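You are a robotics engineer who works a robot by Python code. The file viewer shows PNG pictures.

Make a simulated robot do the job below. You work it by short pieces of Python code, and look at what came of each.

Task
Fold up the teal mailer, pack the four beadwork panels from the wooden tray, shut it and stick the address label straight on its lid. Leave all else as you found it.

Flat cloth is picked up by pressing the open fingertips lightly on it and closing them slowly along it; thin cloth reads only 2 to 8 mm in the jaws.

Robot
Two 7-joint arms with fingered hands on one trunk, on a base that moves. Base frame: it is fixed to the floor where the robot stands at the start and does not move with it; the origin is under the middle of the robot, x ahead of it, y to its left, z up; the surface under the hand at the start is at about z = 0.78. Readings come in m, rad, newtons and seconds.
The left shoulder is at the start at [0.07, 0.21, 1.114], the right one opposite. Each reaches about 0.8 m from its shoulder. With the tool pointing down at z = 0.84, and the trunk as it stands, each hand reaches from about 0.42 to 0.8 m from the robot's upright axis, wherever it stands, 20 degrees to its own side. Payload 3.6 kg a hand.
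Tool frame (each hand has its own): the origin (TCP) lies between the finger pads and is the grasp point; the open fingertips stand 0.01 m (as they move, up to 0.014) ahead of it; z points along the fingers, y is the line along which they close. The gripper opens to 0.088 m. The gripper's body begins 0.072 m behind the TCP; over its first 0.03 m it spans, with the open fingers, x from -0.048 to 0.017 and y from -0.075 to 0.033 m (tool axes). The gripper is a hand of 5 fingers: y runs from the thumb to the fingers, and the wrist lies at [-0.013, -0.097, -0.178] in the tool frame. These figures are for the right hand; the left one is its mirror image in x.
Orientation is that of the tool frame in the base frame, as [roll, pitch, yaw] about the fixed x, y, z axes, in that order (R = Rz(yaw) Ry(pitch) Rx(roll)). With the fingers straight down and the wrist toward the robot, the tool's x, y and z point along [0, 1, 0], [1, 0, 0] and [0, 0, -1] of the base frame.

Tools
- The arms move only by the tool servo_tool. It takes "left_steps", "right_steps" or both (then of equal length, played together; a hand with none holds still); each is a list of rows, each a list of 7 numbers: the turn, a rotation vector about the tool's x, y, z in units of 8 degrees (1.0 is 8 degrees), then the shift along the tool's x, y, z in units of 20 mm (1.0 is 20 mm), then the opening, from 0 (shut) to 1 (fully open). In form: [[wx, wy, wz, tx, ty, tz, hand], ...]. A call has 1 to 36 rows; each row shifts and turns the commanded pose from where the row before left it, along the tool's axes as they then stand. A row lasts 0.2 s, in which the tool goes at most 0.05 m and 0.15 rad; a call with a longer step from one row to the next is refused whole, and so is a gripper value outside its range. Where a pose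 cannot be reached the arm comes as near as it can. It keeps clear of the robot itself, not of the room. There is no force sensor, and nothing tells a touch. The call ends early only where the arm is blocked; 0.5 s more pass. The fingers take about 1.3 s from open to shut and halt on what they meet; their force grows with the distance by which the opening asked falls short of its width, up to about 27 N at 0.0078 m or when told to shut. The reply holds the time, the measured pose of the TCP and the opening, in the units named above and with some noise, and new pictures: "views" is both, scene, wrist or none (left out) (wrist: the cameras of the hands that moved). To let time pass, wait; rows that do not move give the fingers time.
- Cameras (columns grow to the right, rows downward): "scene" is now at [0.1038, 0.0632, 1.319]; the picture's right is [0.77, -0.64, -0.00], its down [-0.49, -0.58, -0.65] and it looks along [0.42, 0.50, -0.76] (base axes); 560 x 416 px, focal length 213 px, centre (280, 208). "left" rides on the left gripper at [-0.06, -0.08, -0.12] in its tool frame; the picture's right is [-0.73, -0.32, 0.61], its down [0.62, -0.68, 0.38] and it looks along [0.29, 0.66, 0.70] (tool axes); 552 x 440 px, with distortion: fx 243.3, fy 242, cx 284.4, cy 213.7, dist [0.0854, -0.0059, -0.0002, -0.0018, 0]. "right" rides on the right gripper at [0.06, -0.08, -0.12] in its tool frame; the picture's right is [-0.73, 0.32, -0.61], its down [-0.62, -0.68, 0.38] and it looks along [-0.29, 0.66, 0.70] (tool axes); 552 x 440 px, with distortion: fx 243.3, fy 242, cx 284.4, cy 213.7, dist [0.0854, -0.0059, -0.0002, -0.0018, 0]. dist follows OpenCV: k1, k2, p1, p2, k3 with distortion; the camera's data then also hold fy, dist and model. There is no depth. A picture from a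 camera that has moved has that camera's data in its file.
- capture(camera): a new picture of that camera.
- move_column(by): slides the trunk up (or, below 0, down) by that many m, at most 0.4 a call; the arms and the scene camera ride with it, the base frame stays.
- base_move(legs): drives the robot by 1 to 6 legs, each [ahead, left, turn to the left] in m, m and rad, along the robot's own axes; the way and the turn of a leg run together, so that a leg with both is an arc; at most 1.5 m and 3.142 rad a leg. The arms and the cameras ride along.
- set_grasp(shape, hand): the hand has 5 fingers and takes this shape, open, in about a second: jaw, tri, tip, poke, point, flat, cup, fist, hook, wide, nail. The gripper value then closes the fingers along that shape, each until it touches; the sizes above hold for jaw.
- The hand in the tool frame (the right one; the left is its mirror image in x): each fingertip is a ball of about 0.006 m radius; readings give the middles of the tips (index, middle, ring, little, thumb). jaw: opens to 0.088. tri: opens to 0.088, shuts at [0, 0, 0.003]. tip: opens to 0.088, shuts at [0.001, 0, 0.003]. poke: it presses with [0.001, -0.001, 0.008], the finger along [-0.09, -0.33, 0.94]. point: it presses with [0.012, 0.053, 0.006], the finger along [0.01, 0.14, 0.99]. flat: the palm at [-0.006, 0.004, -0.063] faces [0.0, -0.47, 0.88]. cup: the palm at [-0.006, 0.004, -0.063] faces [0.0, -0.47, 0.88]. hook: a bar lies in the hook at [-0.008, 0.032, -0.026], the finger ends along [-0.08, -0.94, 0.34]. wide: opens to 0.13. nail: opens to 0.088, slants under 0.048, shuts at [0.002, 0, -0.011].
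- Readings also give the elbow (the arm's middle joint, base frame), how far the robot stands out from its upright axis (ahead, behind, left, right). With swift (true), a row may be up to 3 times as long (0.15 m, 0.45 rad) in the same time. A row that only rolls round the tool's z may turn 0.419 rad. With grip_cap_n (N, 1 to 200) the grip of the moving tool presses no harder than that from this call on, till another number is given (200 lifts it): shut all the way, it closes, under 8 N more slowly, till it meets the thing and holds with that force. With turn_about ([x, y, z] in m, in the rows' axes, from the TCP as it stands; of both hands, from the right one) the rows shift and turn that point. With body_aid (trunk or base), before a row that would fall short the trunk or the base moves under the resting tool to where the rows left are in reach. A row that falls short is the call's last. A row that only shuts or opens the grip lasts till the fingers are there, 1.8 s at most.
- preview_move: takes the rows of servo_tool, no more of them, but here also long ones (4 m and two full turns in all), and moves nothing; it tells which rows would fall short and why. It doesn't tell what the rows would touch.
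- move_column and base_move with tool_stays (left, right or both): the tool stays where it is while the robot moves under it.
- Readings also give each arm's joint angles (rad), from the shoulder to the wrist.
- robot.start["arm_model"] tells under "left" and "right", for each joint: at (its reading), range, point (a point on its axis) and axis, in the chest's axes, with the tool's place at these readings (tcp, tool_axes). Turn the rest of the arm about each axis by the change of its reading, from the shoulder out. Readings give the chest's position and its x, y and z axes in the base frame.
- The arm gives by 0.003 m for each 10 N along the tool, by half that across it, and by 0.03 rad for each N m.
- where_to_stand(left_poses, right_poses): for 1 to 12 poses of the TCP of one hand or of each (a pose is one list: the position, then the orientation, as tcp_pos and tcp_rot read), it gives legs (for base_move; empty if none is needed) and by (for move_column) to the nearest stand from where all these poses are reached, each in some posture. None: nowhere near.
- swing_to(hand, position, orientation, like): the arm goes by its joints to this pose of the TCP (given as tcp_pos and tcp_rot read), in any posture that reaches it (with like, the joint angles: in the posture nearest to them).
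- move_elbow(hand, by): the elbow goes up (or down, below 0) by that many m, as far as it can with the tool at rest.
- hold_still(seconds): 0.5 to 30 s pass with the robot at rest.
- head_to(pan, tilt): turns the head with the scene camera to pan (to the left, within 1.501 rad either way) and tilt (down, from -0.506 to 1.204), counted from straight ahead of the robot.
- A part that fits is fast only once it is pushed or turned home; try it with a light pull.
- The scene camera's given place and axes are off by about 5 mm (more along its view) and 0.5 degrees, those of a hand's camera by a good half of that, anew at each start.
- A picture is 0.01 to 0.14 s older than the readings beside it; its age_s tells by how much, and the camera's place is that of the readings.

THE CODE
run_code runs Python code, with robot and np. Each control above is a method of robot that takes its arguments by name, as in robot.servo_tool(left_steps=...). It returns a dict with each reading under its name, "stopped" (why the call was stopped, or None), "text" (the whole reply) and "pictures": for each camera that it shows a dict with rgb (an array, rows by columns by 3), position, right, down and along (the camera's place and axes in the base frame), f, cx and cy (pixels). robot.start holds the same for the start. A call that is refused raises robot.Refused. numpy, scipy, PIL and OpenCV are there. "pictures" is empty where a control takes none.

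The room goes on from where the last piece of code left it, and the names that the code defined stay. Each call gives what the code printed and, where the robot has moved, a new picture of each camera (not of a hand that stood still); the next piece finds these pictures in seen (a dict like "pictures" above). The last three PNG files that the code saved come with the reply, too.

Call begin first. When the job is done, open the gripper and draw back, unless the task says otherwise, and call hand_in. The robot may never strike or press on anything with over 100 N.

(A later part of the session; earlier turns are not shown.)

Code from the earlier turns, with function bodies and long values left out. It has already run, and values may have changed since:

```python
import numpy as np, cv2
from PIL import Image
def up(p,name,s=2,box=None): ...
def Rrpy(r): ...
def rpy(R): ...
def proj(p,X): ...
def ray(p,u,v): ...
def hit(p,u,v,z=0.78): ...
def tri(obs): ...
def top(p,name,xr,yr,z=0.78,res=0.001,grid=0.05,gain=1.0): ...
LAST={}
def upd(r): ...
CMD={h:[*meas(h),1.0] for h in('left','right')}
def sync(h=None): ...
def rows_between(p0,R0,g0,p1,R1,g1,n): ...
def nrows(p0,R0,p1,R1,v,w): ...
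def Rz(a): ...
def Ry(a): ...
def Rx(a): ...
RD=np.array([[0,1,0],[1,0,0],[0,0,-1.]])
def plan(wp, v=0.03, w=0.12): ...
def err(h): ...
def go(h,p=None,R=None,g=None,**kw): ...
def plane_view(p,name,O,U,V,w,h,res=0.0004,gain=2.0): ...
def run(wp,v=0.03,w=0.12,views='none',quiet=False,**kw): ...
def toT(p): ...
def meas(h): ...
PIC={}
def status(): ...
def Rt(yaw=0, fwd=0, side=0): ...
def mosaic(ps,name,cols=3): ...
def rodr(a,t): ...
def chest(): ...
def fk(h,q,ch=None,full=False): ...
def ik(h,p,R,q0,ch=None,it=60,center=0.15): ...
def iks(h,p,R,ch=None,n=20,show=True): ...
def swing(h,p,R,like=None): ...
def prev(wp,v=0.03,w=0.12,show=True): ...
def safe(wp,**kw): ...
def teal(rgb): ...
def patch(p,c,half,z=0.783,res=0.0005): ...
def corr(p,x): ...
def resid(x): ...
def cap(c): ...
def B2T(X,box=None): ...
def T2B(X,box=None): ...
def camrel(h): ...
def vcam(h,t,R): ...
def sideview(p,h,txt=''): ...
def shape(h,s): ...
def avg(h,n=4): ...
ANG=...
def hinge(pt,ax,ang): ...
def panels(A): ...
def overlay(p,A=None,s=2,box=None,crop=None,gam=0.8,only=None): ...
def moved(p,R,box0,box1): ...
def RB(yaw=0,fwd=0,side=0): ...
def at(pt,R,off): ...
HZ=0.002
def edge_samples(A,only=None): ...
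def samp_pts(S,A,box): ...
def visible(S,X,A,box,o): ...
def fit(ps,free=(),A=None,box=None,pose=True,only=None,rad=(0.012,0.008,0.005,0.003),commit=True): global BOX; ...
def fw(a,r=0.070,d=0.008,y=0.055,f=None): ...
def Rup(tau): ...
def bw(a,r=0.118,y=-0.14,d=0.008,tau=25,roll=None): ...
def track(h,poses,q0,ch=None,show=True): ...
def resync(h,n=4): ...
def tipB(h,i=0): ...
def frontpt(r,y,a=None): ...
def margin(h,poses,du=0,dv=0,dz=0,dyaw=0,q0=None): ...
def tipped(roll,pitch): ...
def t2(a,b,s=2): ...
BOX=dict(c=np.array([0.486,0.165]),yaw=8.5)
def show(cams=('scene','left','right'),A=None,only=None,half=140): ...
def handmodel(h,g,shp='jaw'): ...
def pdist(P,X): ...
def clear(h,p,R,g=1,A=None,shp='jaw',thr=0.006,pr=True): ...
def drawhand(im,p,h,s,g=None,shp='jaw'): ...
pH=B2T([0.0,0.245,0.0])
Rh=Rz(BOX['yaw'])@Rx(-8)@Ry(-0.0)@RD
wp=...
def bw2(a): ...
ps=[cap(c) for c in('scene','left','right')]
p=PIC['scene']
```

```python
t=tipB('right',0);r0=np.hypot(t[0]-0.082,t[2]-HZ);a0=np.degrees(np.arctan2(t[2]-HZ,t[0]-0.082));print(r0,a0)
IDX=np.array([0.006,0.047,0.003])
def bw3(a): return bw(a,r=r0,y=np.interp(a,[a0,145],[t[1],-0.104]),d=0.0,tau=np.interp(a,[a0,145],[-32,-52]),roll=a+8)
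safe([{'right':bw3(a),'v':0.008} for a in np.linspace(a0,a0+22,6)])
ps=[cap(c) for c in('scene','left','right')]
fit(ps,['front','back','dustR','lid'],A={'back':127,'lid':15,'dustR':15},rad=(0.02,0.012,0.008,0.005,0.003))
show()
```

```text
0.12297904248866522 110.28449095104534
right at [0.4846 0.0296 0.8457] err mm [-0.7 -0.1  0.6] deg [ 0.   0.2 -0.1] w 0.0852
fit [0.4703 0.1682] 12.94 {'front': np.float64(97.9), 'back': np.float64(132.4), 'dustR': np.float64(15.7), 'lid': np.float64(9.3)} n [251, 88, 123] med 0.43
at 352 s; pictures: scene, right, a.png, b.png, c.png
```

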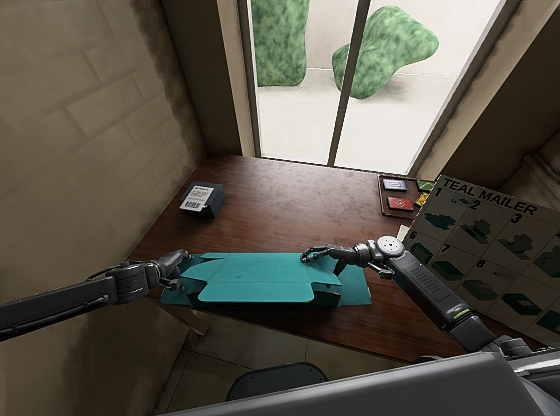

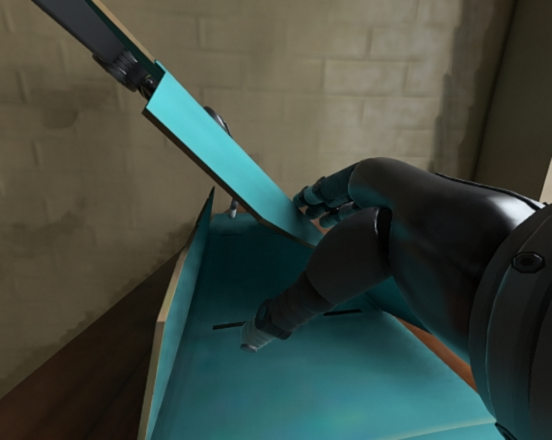

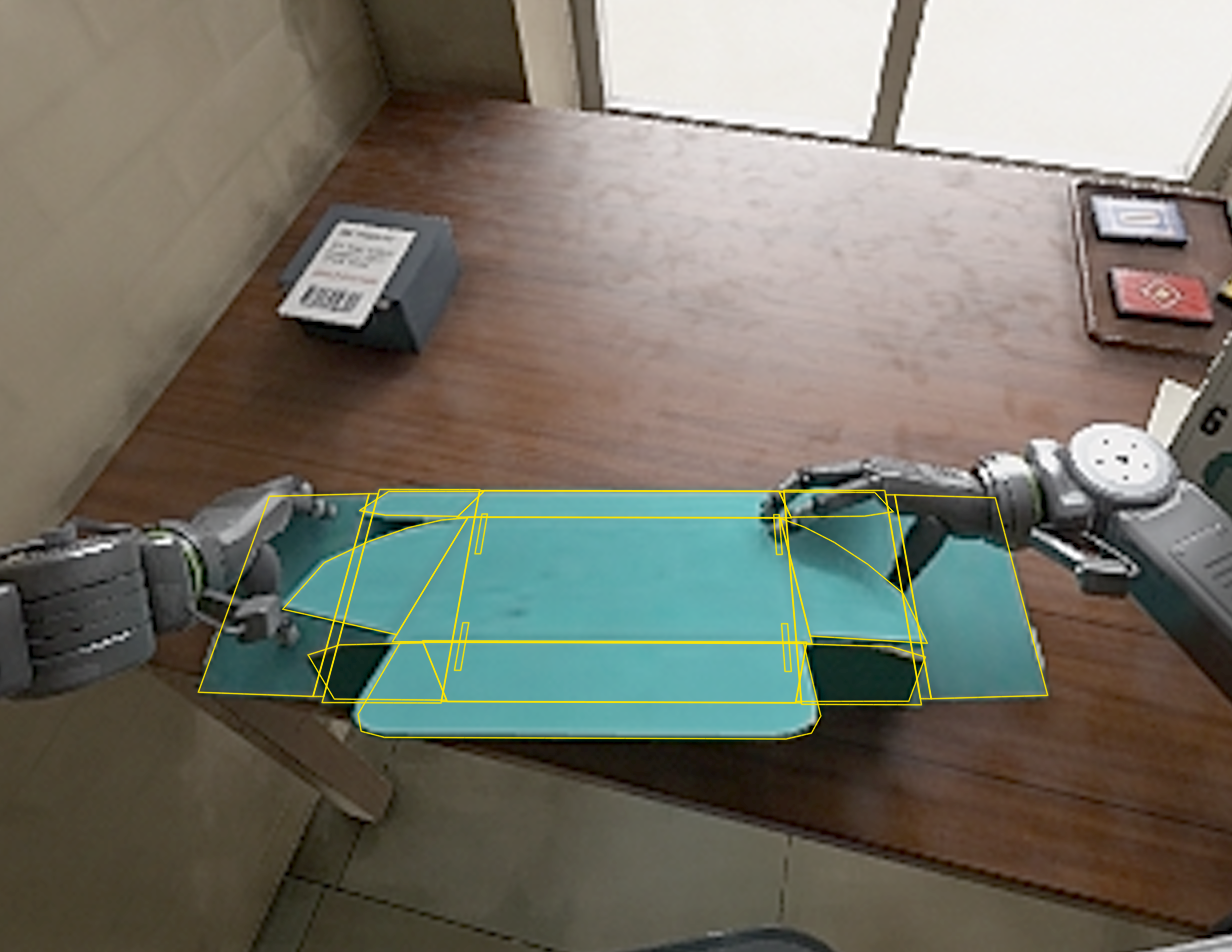

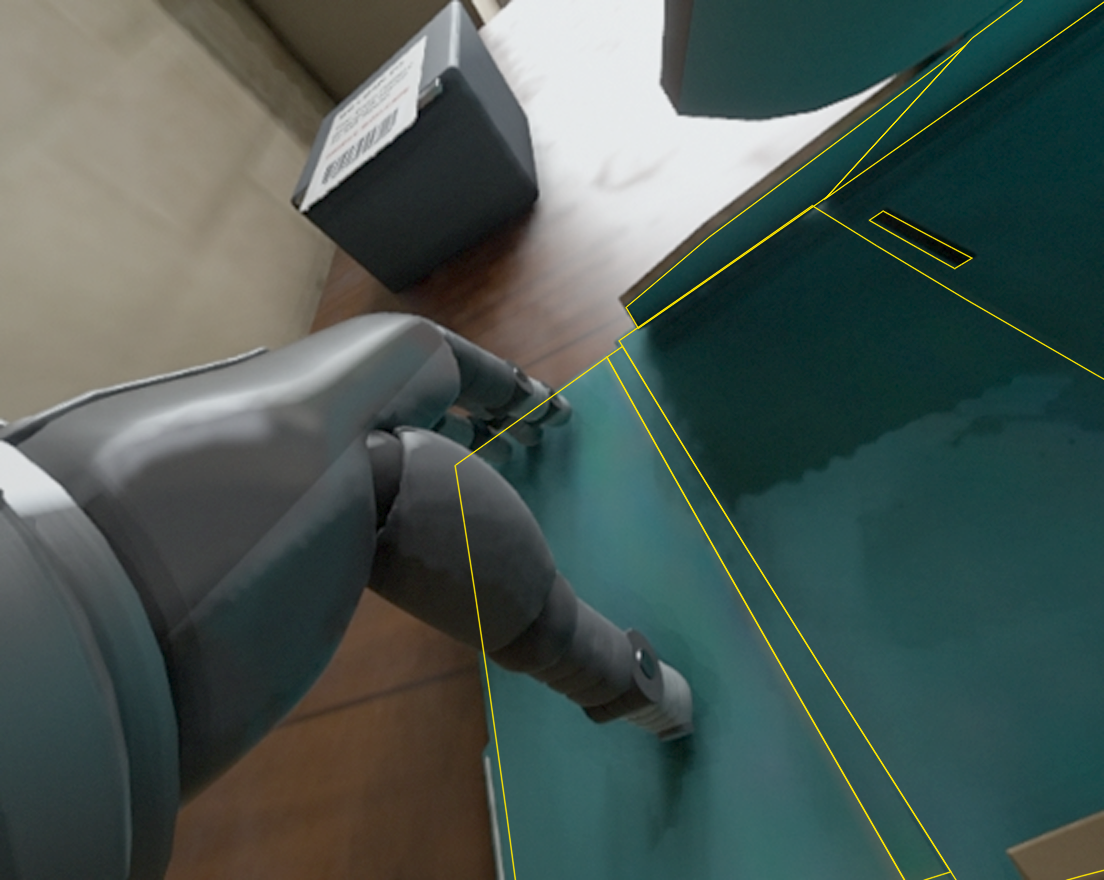

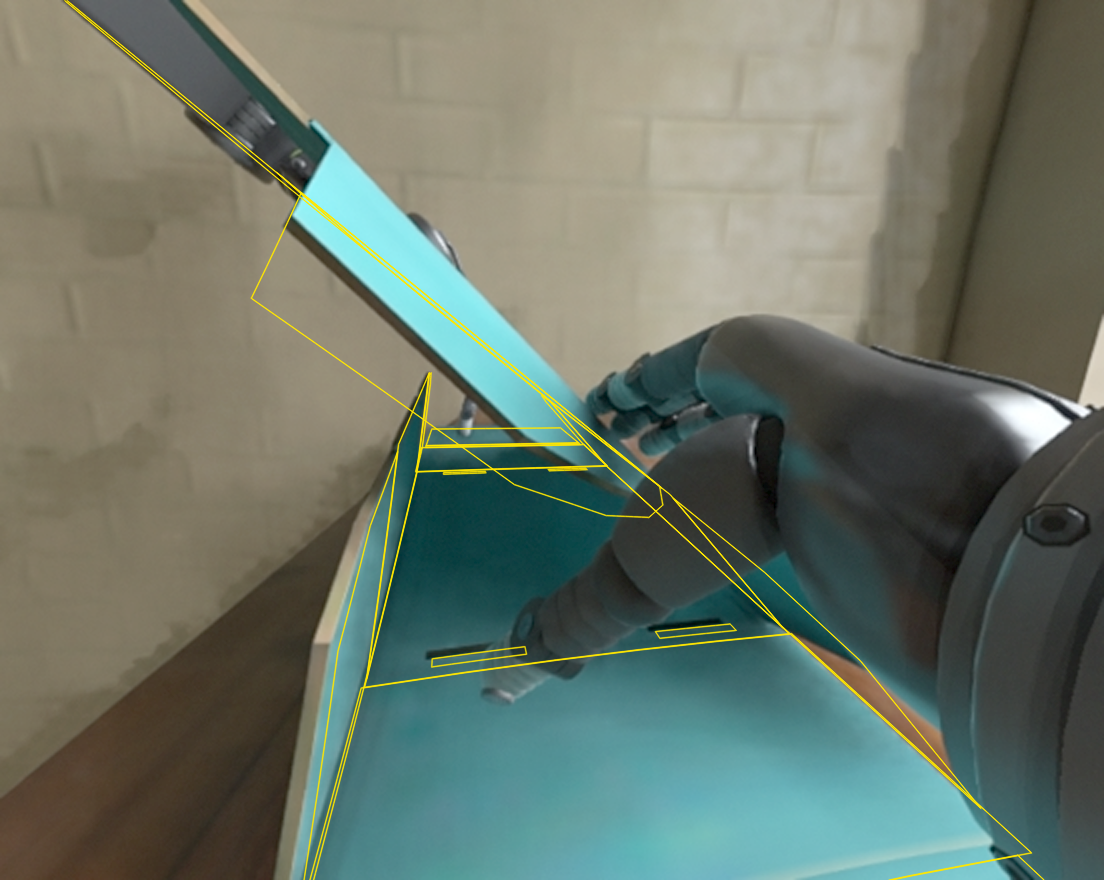

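```python
t=tipB('right',0);r0=np.hypot(t[0]-0.082,t[2]-HZ);a0=np.degrees(np.arctan2(t[2]-HZ,t[0]-0.082));print(r0,a0,t)
def bw3(a): return bw(a,r=r0,y=t[1],d=0.0,tau=np.interp(a,[110,145],[-32,-52]),roll=a+6)
safe([{'right':bw3(a),'v':0.008} for a in np.linspace(a0,a0+9,4)])
upd(robot.hold_still(seconds=1.0))
ps=[cap(c) for c in('scene','left','right')]
fit(ps,['front','back','dustR','lid'],A={'back':140,'lid':9,'dustR':15},rad=(0.02,0.012,0.008,0.005,0.003))
show()
```

```text
0.12284538189656795 134.1109834879305 [-0.00350658 -0.10680726  0.09020211]
right at [0.4776 0.0225 0.8314] err mm [-0.7  1.4  2.2] deg [ 0.6  0.  -0.1] w 0.0852
fit [0.4693 0.168 ] 12.69 {'front': np.float64(102.1), 'back': np.float64(138.3), 'dustR': np.float64(124.3), 'lid': np.float64(14.4)} n [190, 90, 141] med 0.41
at 362 s; pictures: scene, right, a.png, b.png, c.png
```

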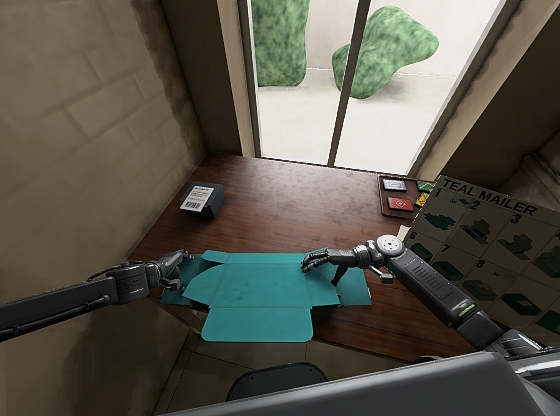

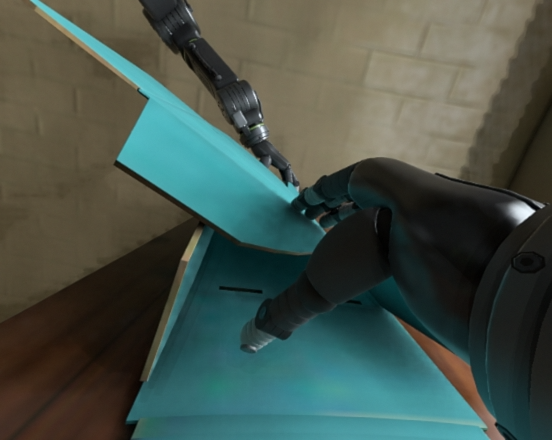

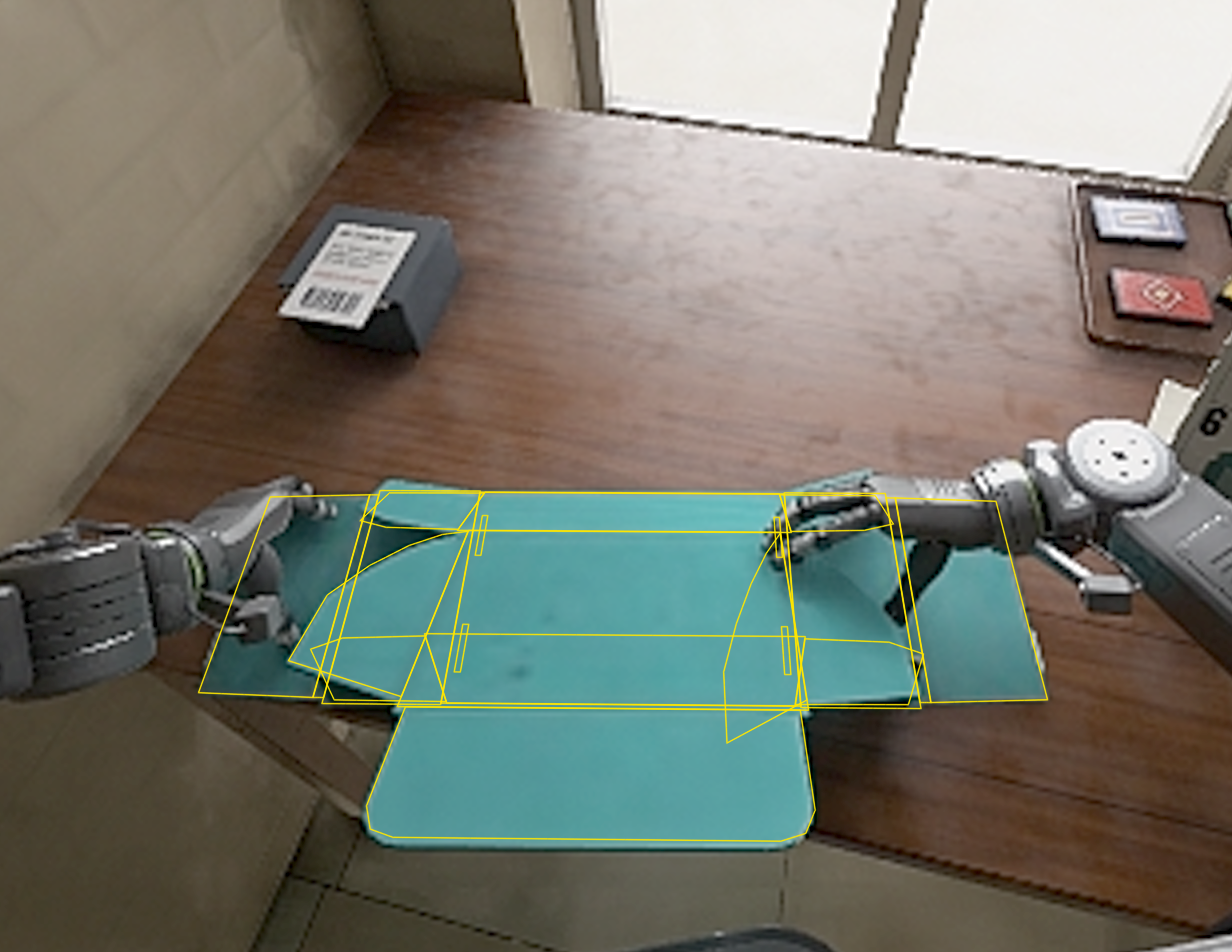

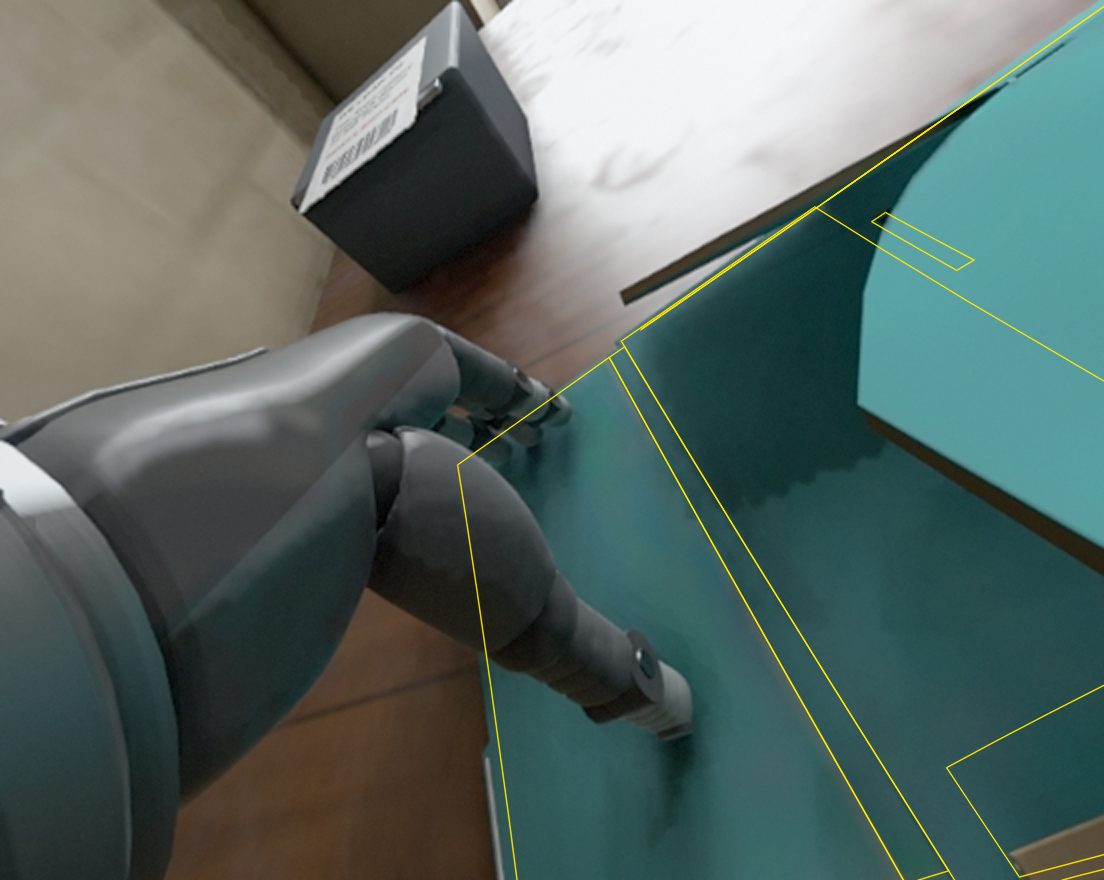

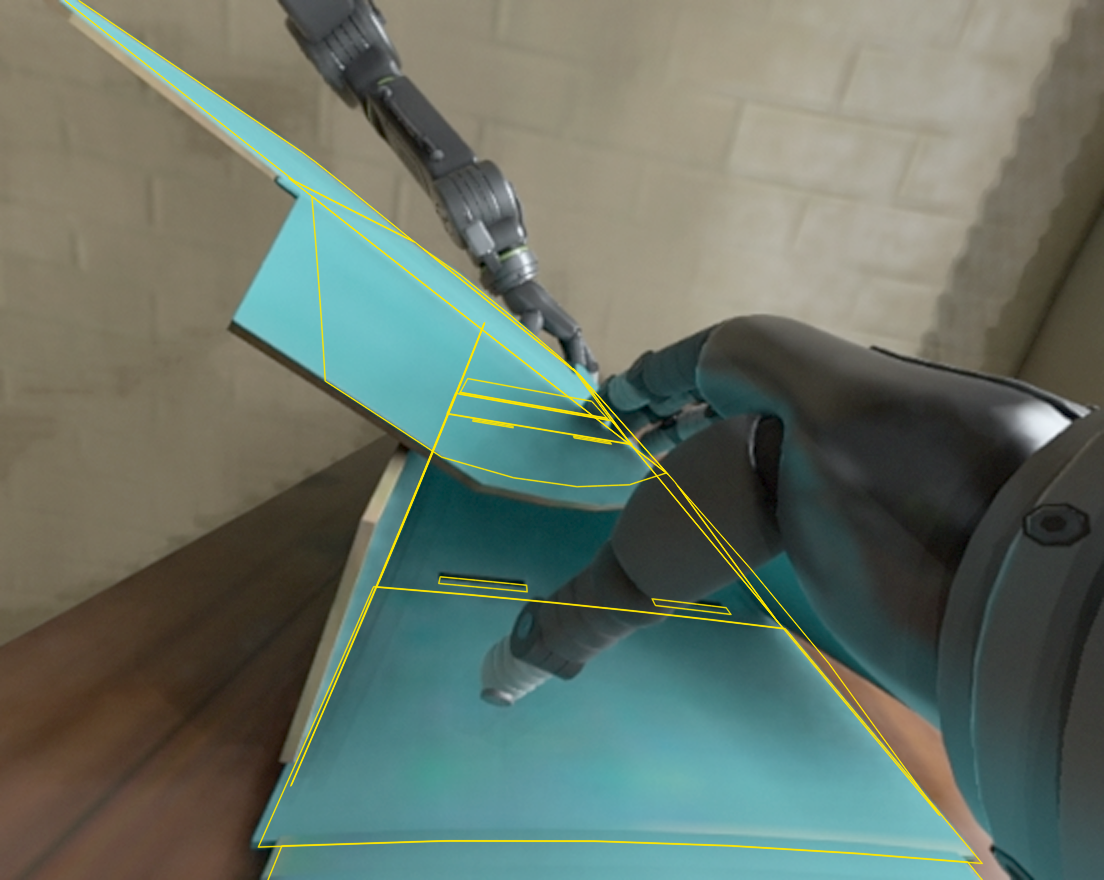

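```python
ANG.update(dustR=15,front=97)
def bw4(a): return bw(a,r=r0,y=np.interp(a,[90,140],[-0.112,t[1]]),d=0.0,tau=np.interp(a,[60,95,110,145],[-8,-20,-32,-52]),roll=a+np.interp(a,[90,140],[0,6]))
safe([{'right':bw4(a),'v':0.01} for a in np.arange(140,64,-5)])
upd(robot.hold_still(seconds=1.5))
ps=[cap(c) for c in('scene','left','right')]
fit(ps,['front','back','dustR','lid'],A={'back':88,'lid':2,'dustR':15},rad=(0.03,0.02,0.012,0.008,0.005,0.003))
show()
```

```text
right at [0.5827 0.0661 0.9076] err mm [-1.2 -1.8  0.3] deg [ 0.3 -0.1 -0.2] w 0.0773
fit [0.4703 0.1675] 13.32 {'front': np.float64(96.5), 'back': np.float64(92.0), 'dustR': np.float64(15.8), 'lid': np.float64(-4.8)} n [293, 59, 137] med 0.51
at 377 s; pictures: scene, right, a.png, b.png, c.png
```

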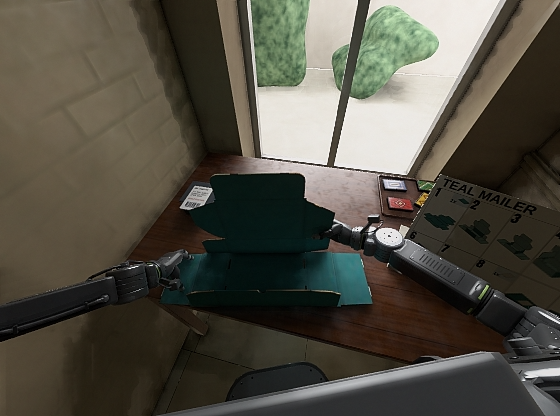

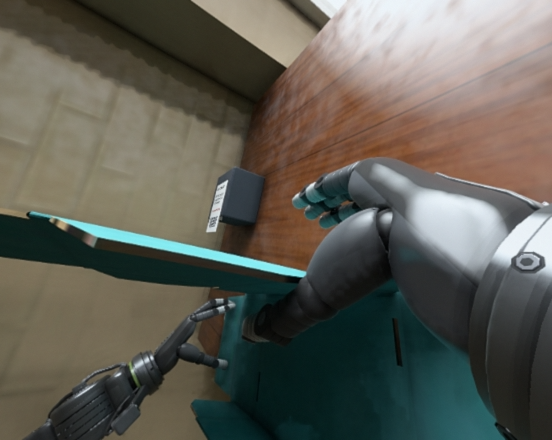

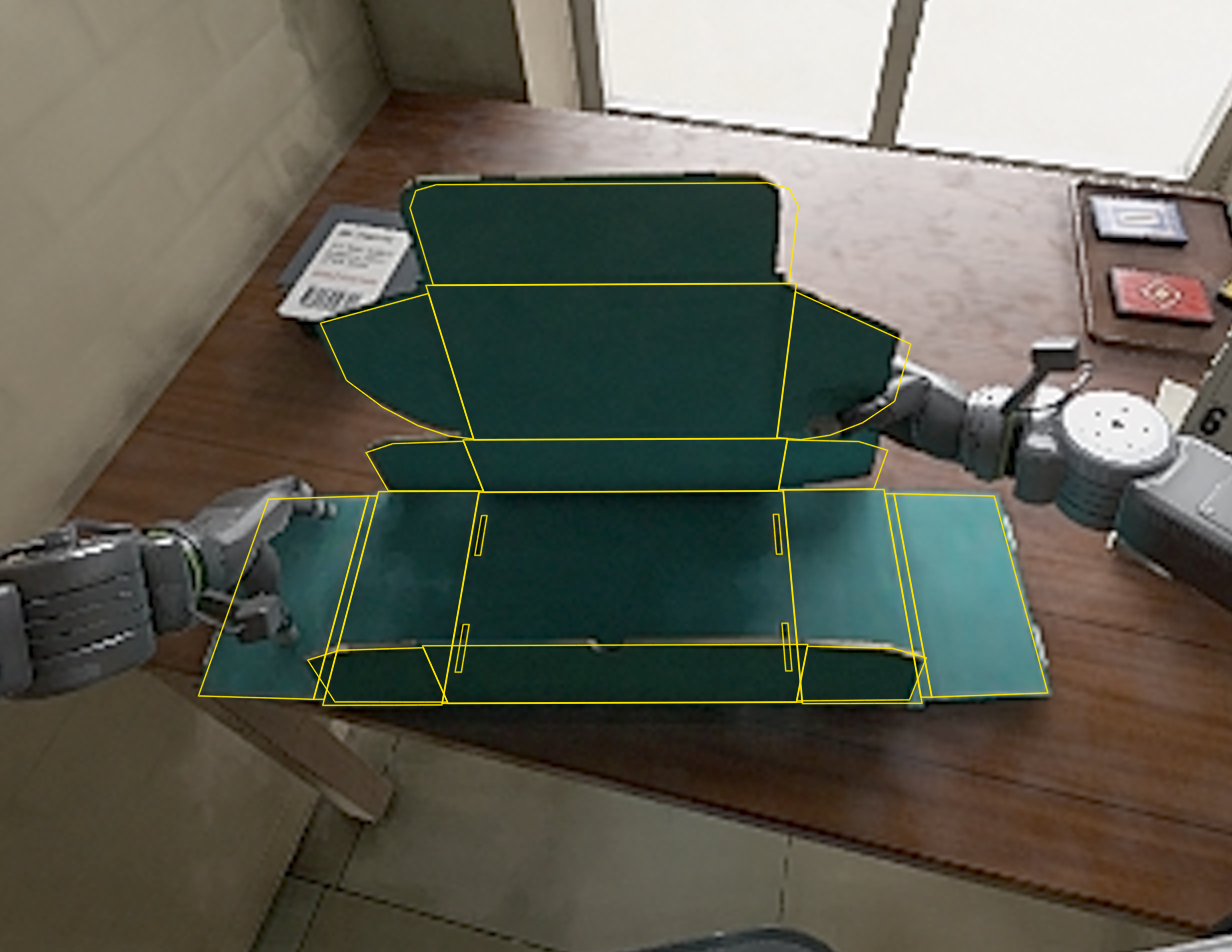

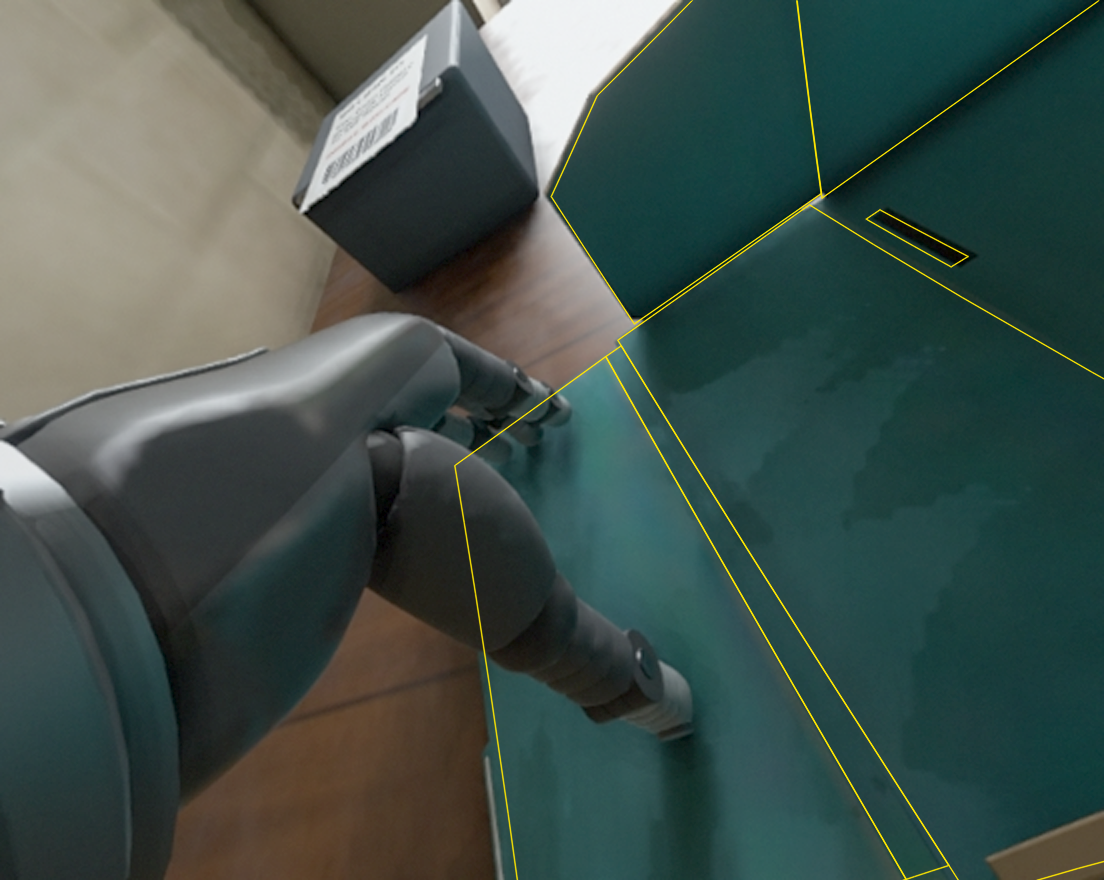

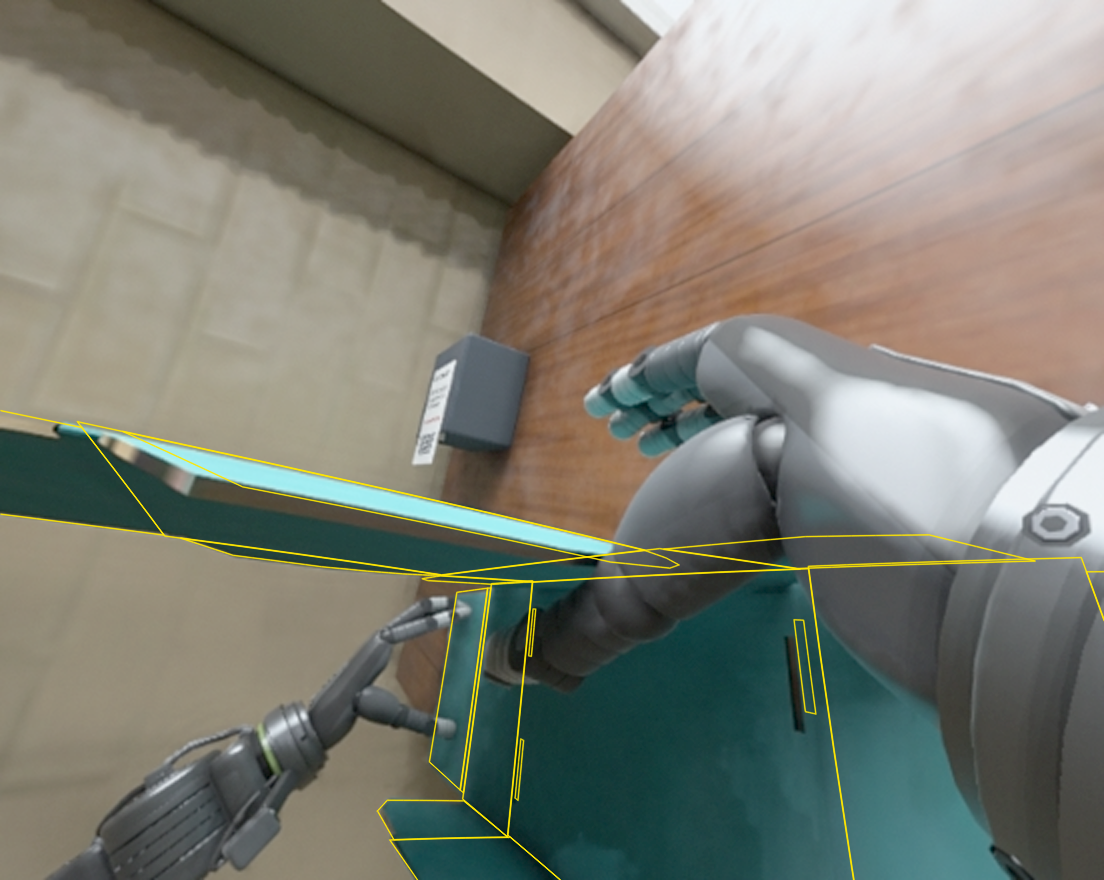

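```python
p=CMD['right'][0];Q=Rz(BOX['yaw'])
safe([{'right':(p+Q@[-0.012,-0.012,0],None,None),'v':0.006},{'right':(p+Q@[-0.025,-0.05,0],None,None),'v':0.01},{'right':(p+Q@[-0.04,-0.125,0.01],None,None),'v':0.015}])
upd(robot.hold_still(seconds=1.5))
ps=[cap(c) for c in('scene','left','right')]
fit(ps,['front','back','dustR','lid','earBR','earBL'],A={'back':94,'lid':0,'dustR':10},rad=(0.02,0.012,0.008,0.005,0.003))
status();show()
```

```text
right at [ 0.5726 -0.0635  0.9168] err mm [-1.2 -0.5 -0.5] deg [ 0.3 -0.1 -0.2] w 0.0802
fit [0.4695 0.1671] 12.8 {'front': np.float64(98.2), 'back': np.float64(92.3), 'dustR': np.float64(388.4), 'lid': np.float64(-2.7), 'earBR': np.float64(-11.0), 'earBL': np.float64(2.7)} n [297, 70, 148] med 0.42
left [0.4226 0.4063 0.7938] z [ 0.06 -0.13 -0.99] y [0.97 0.26 0.03] w 0.0815 jaw q [1.066, 1.15, -1.798, 2.028, 0.278, -0.681, 1.466] elbow [0.103 0.548 1.115]
right [ 0.5727 -0.0631  0.9165] z [-0.36  0.93  0.08] y [ 0.84  0.36 -0.41] w 0.0802 jaw q [-0.368, 0.97, 0.002, 1.761, 2.477, -0.791, 0.22] elbow [ 0.3   -0.386  1.025]
base [0.094 0.03  0.   ] 22.1 chest z 1.1959 out [0.508, 0.267, 0.547, 0.534]
at 389 s; pictures: scene, right, a.png, b.png, c.png
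```

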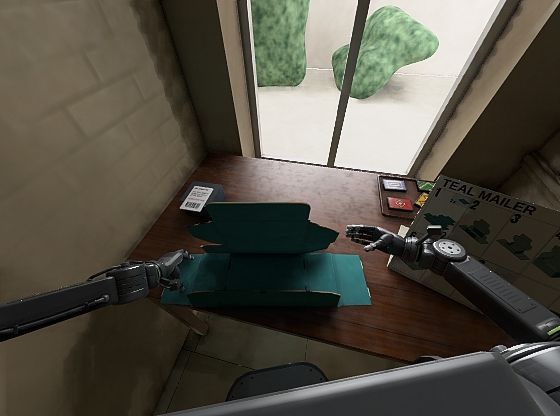

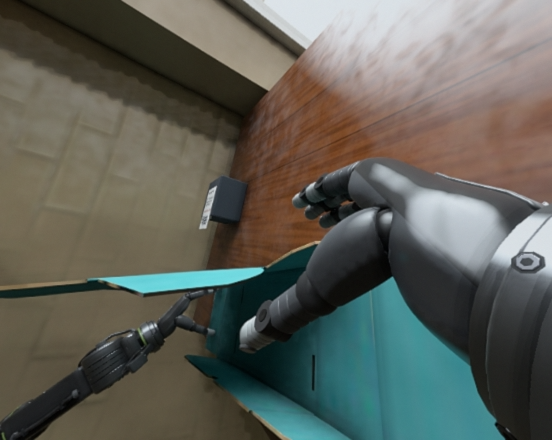

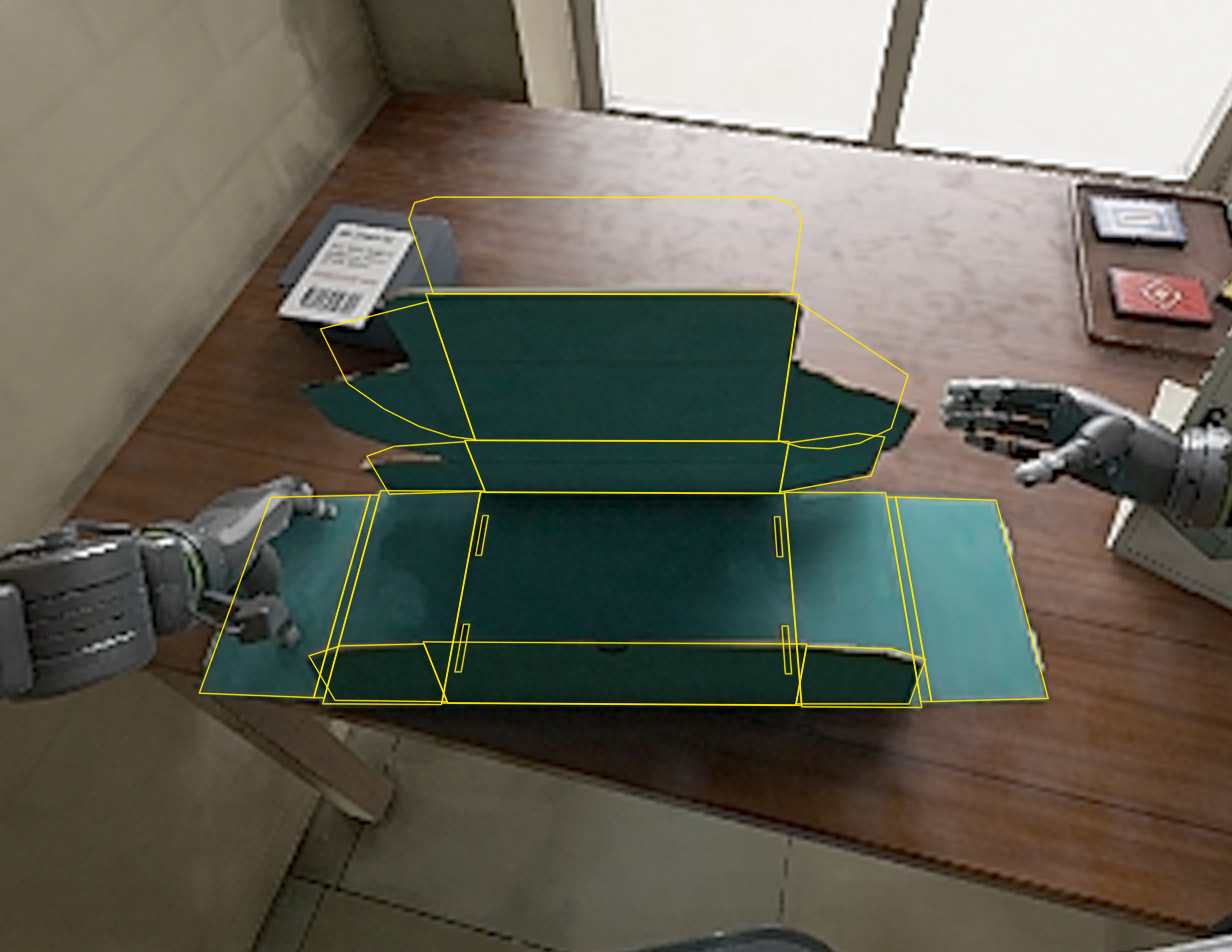

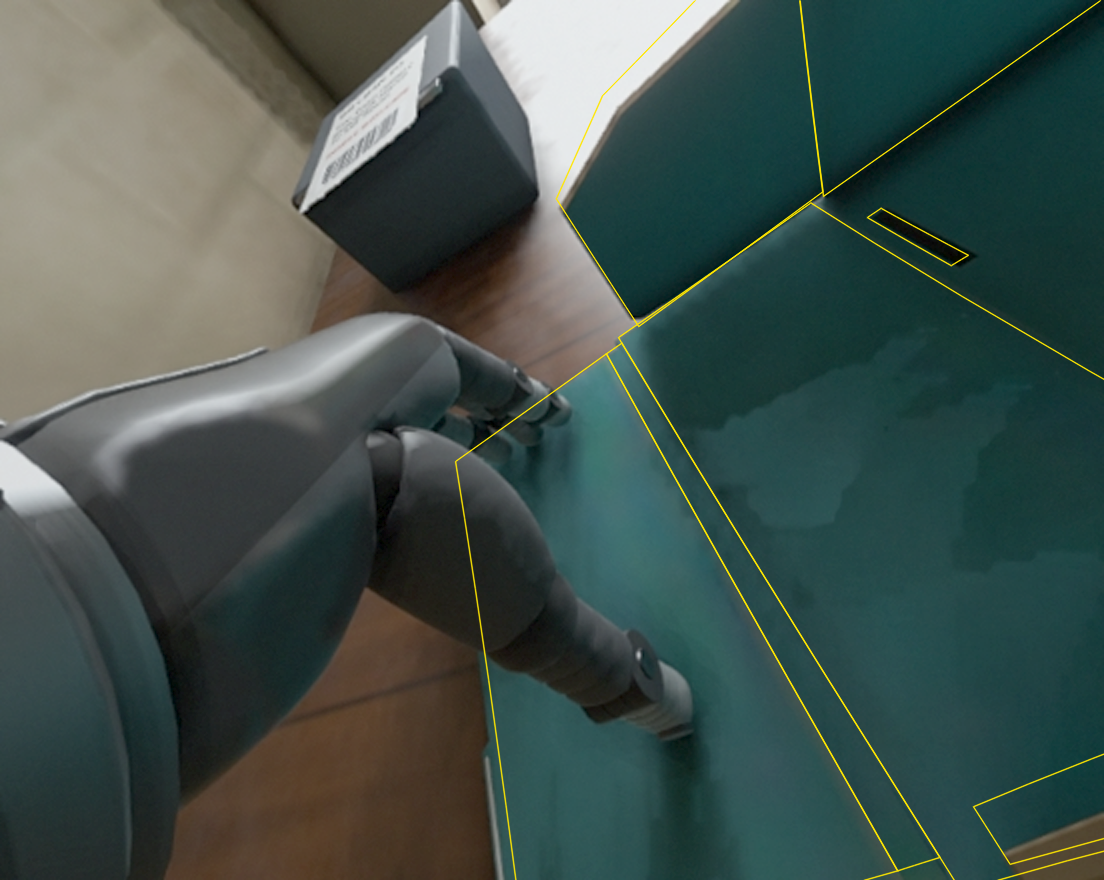

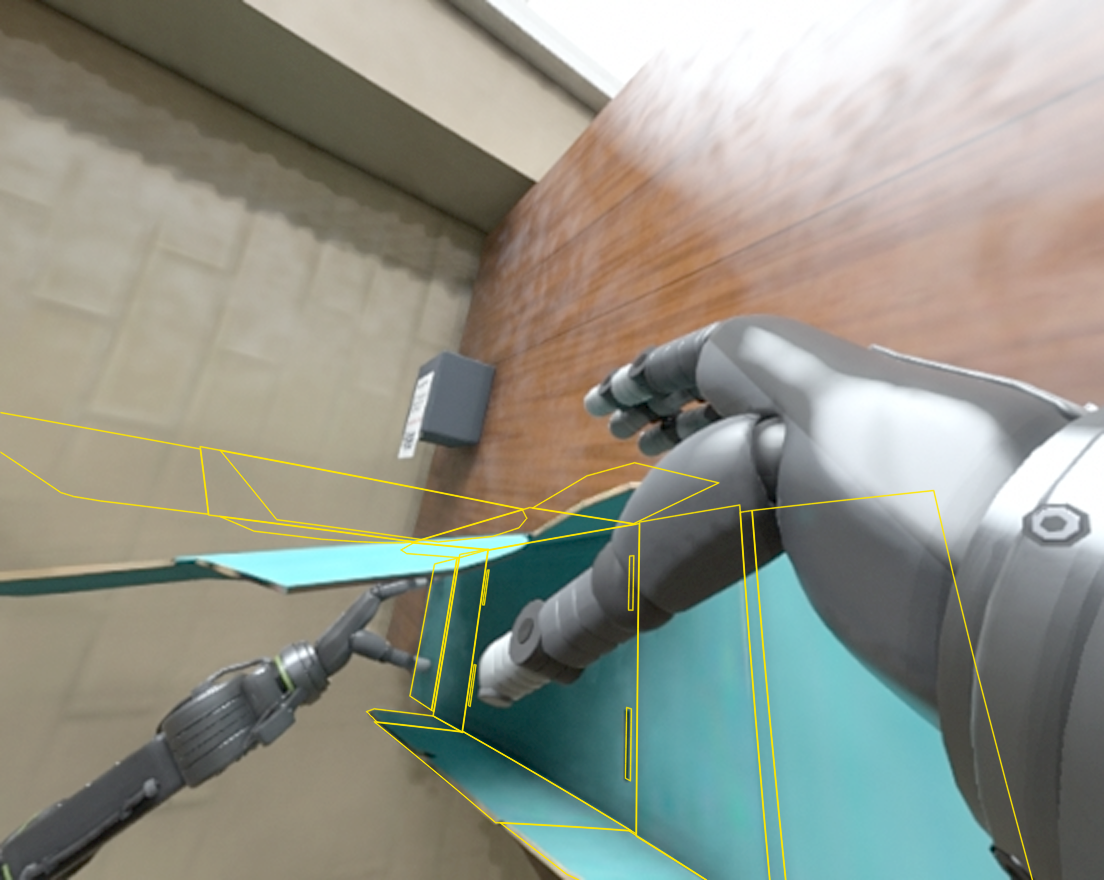

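```python
fit(ps,['front','back','dustR','lid','earBR','earBL'],A={'back':100,'lid':3,'dustR':12,'earBR':-10,'earBL':0},rad=(0.012,0.008,0.005,0.003))
show(('scene','right'))
```

```text
fit [0.4695 0.1673] 12.89 {'front': np.float64(98.3), 'back': np.float64(102.6), 'dustR': np.float64(12.9), 'lid': np.float64(-1.1), 'earBR': np.float64(-10.7), 'earBL': np.float64(0.8)} n [308, 72, 198] med 0.46
at 393 s; pictures: a.png, b.png
```

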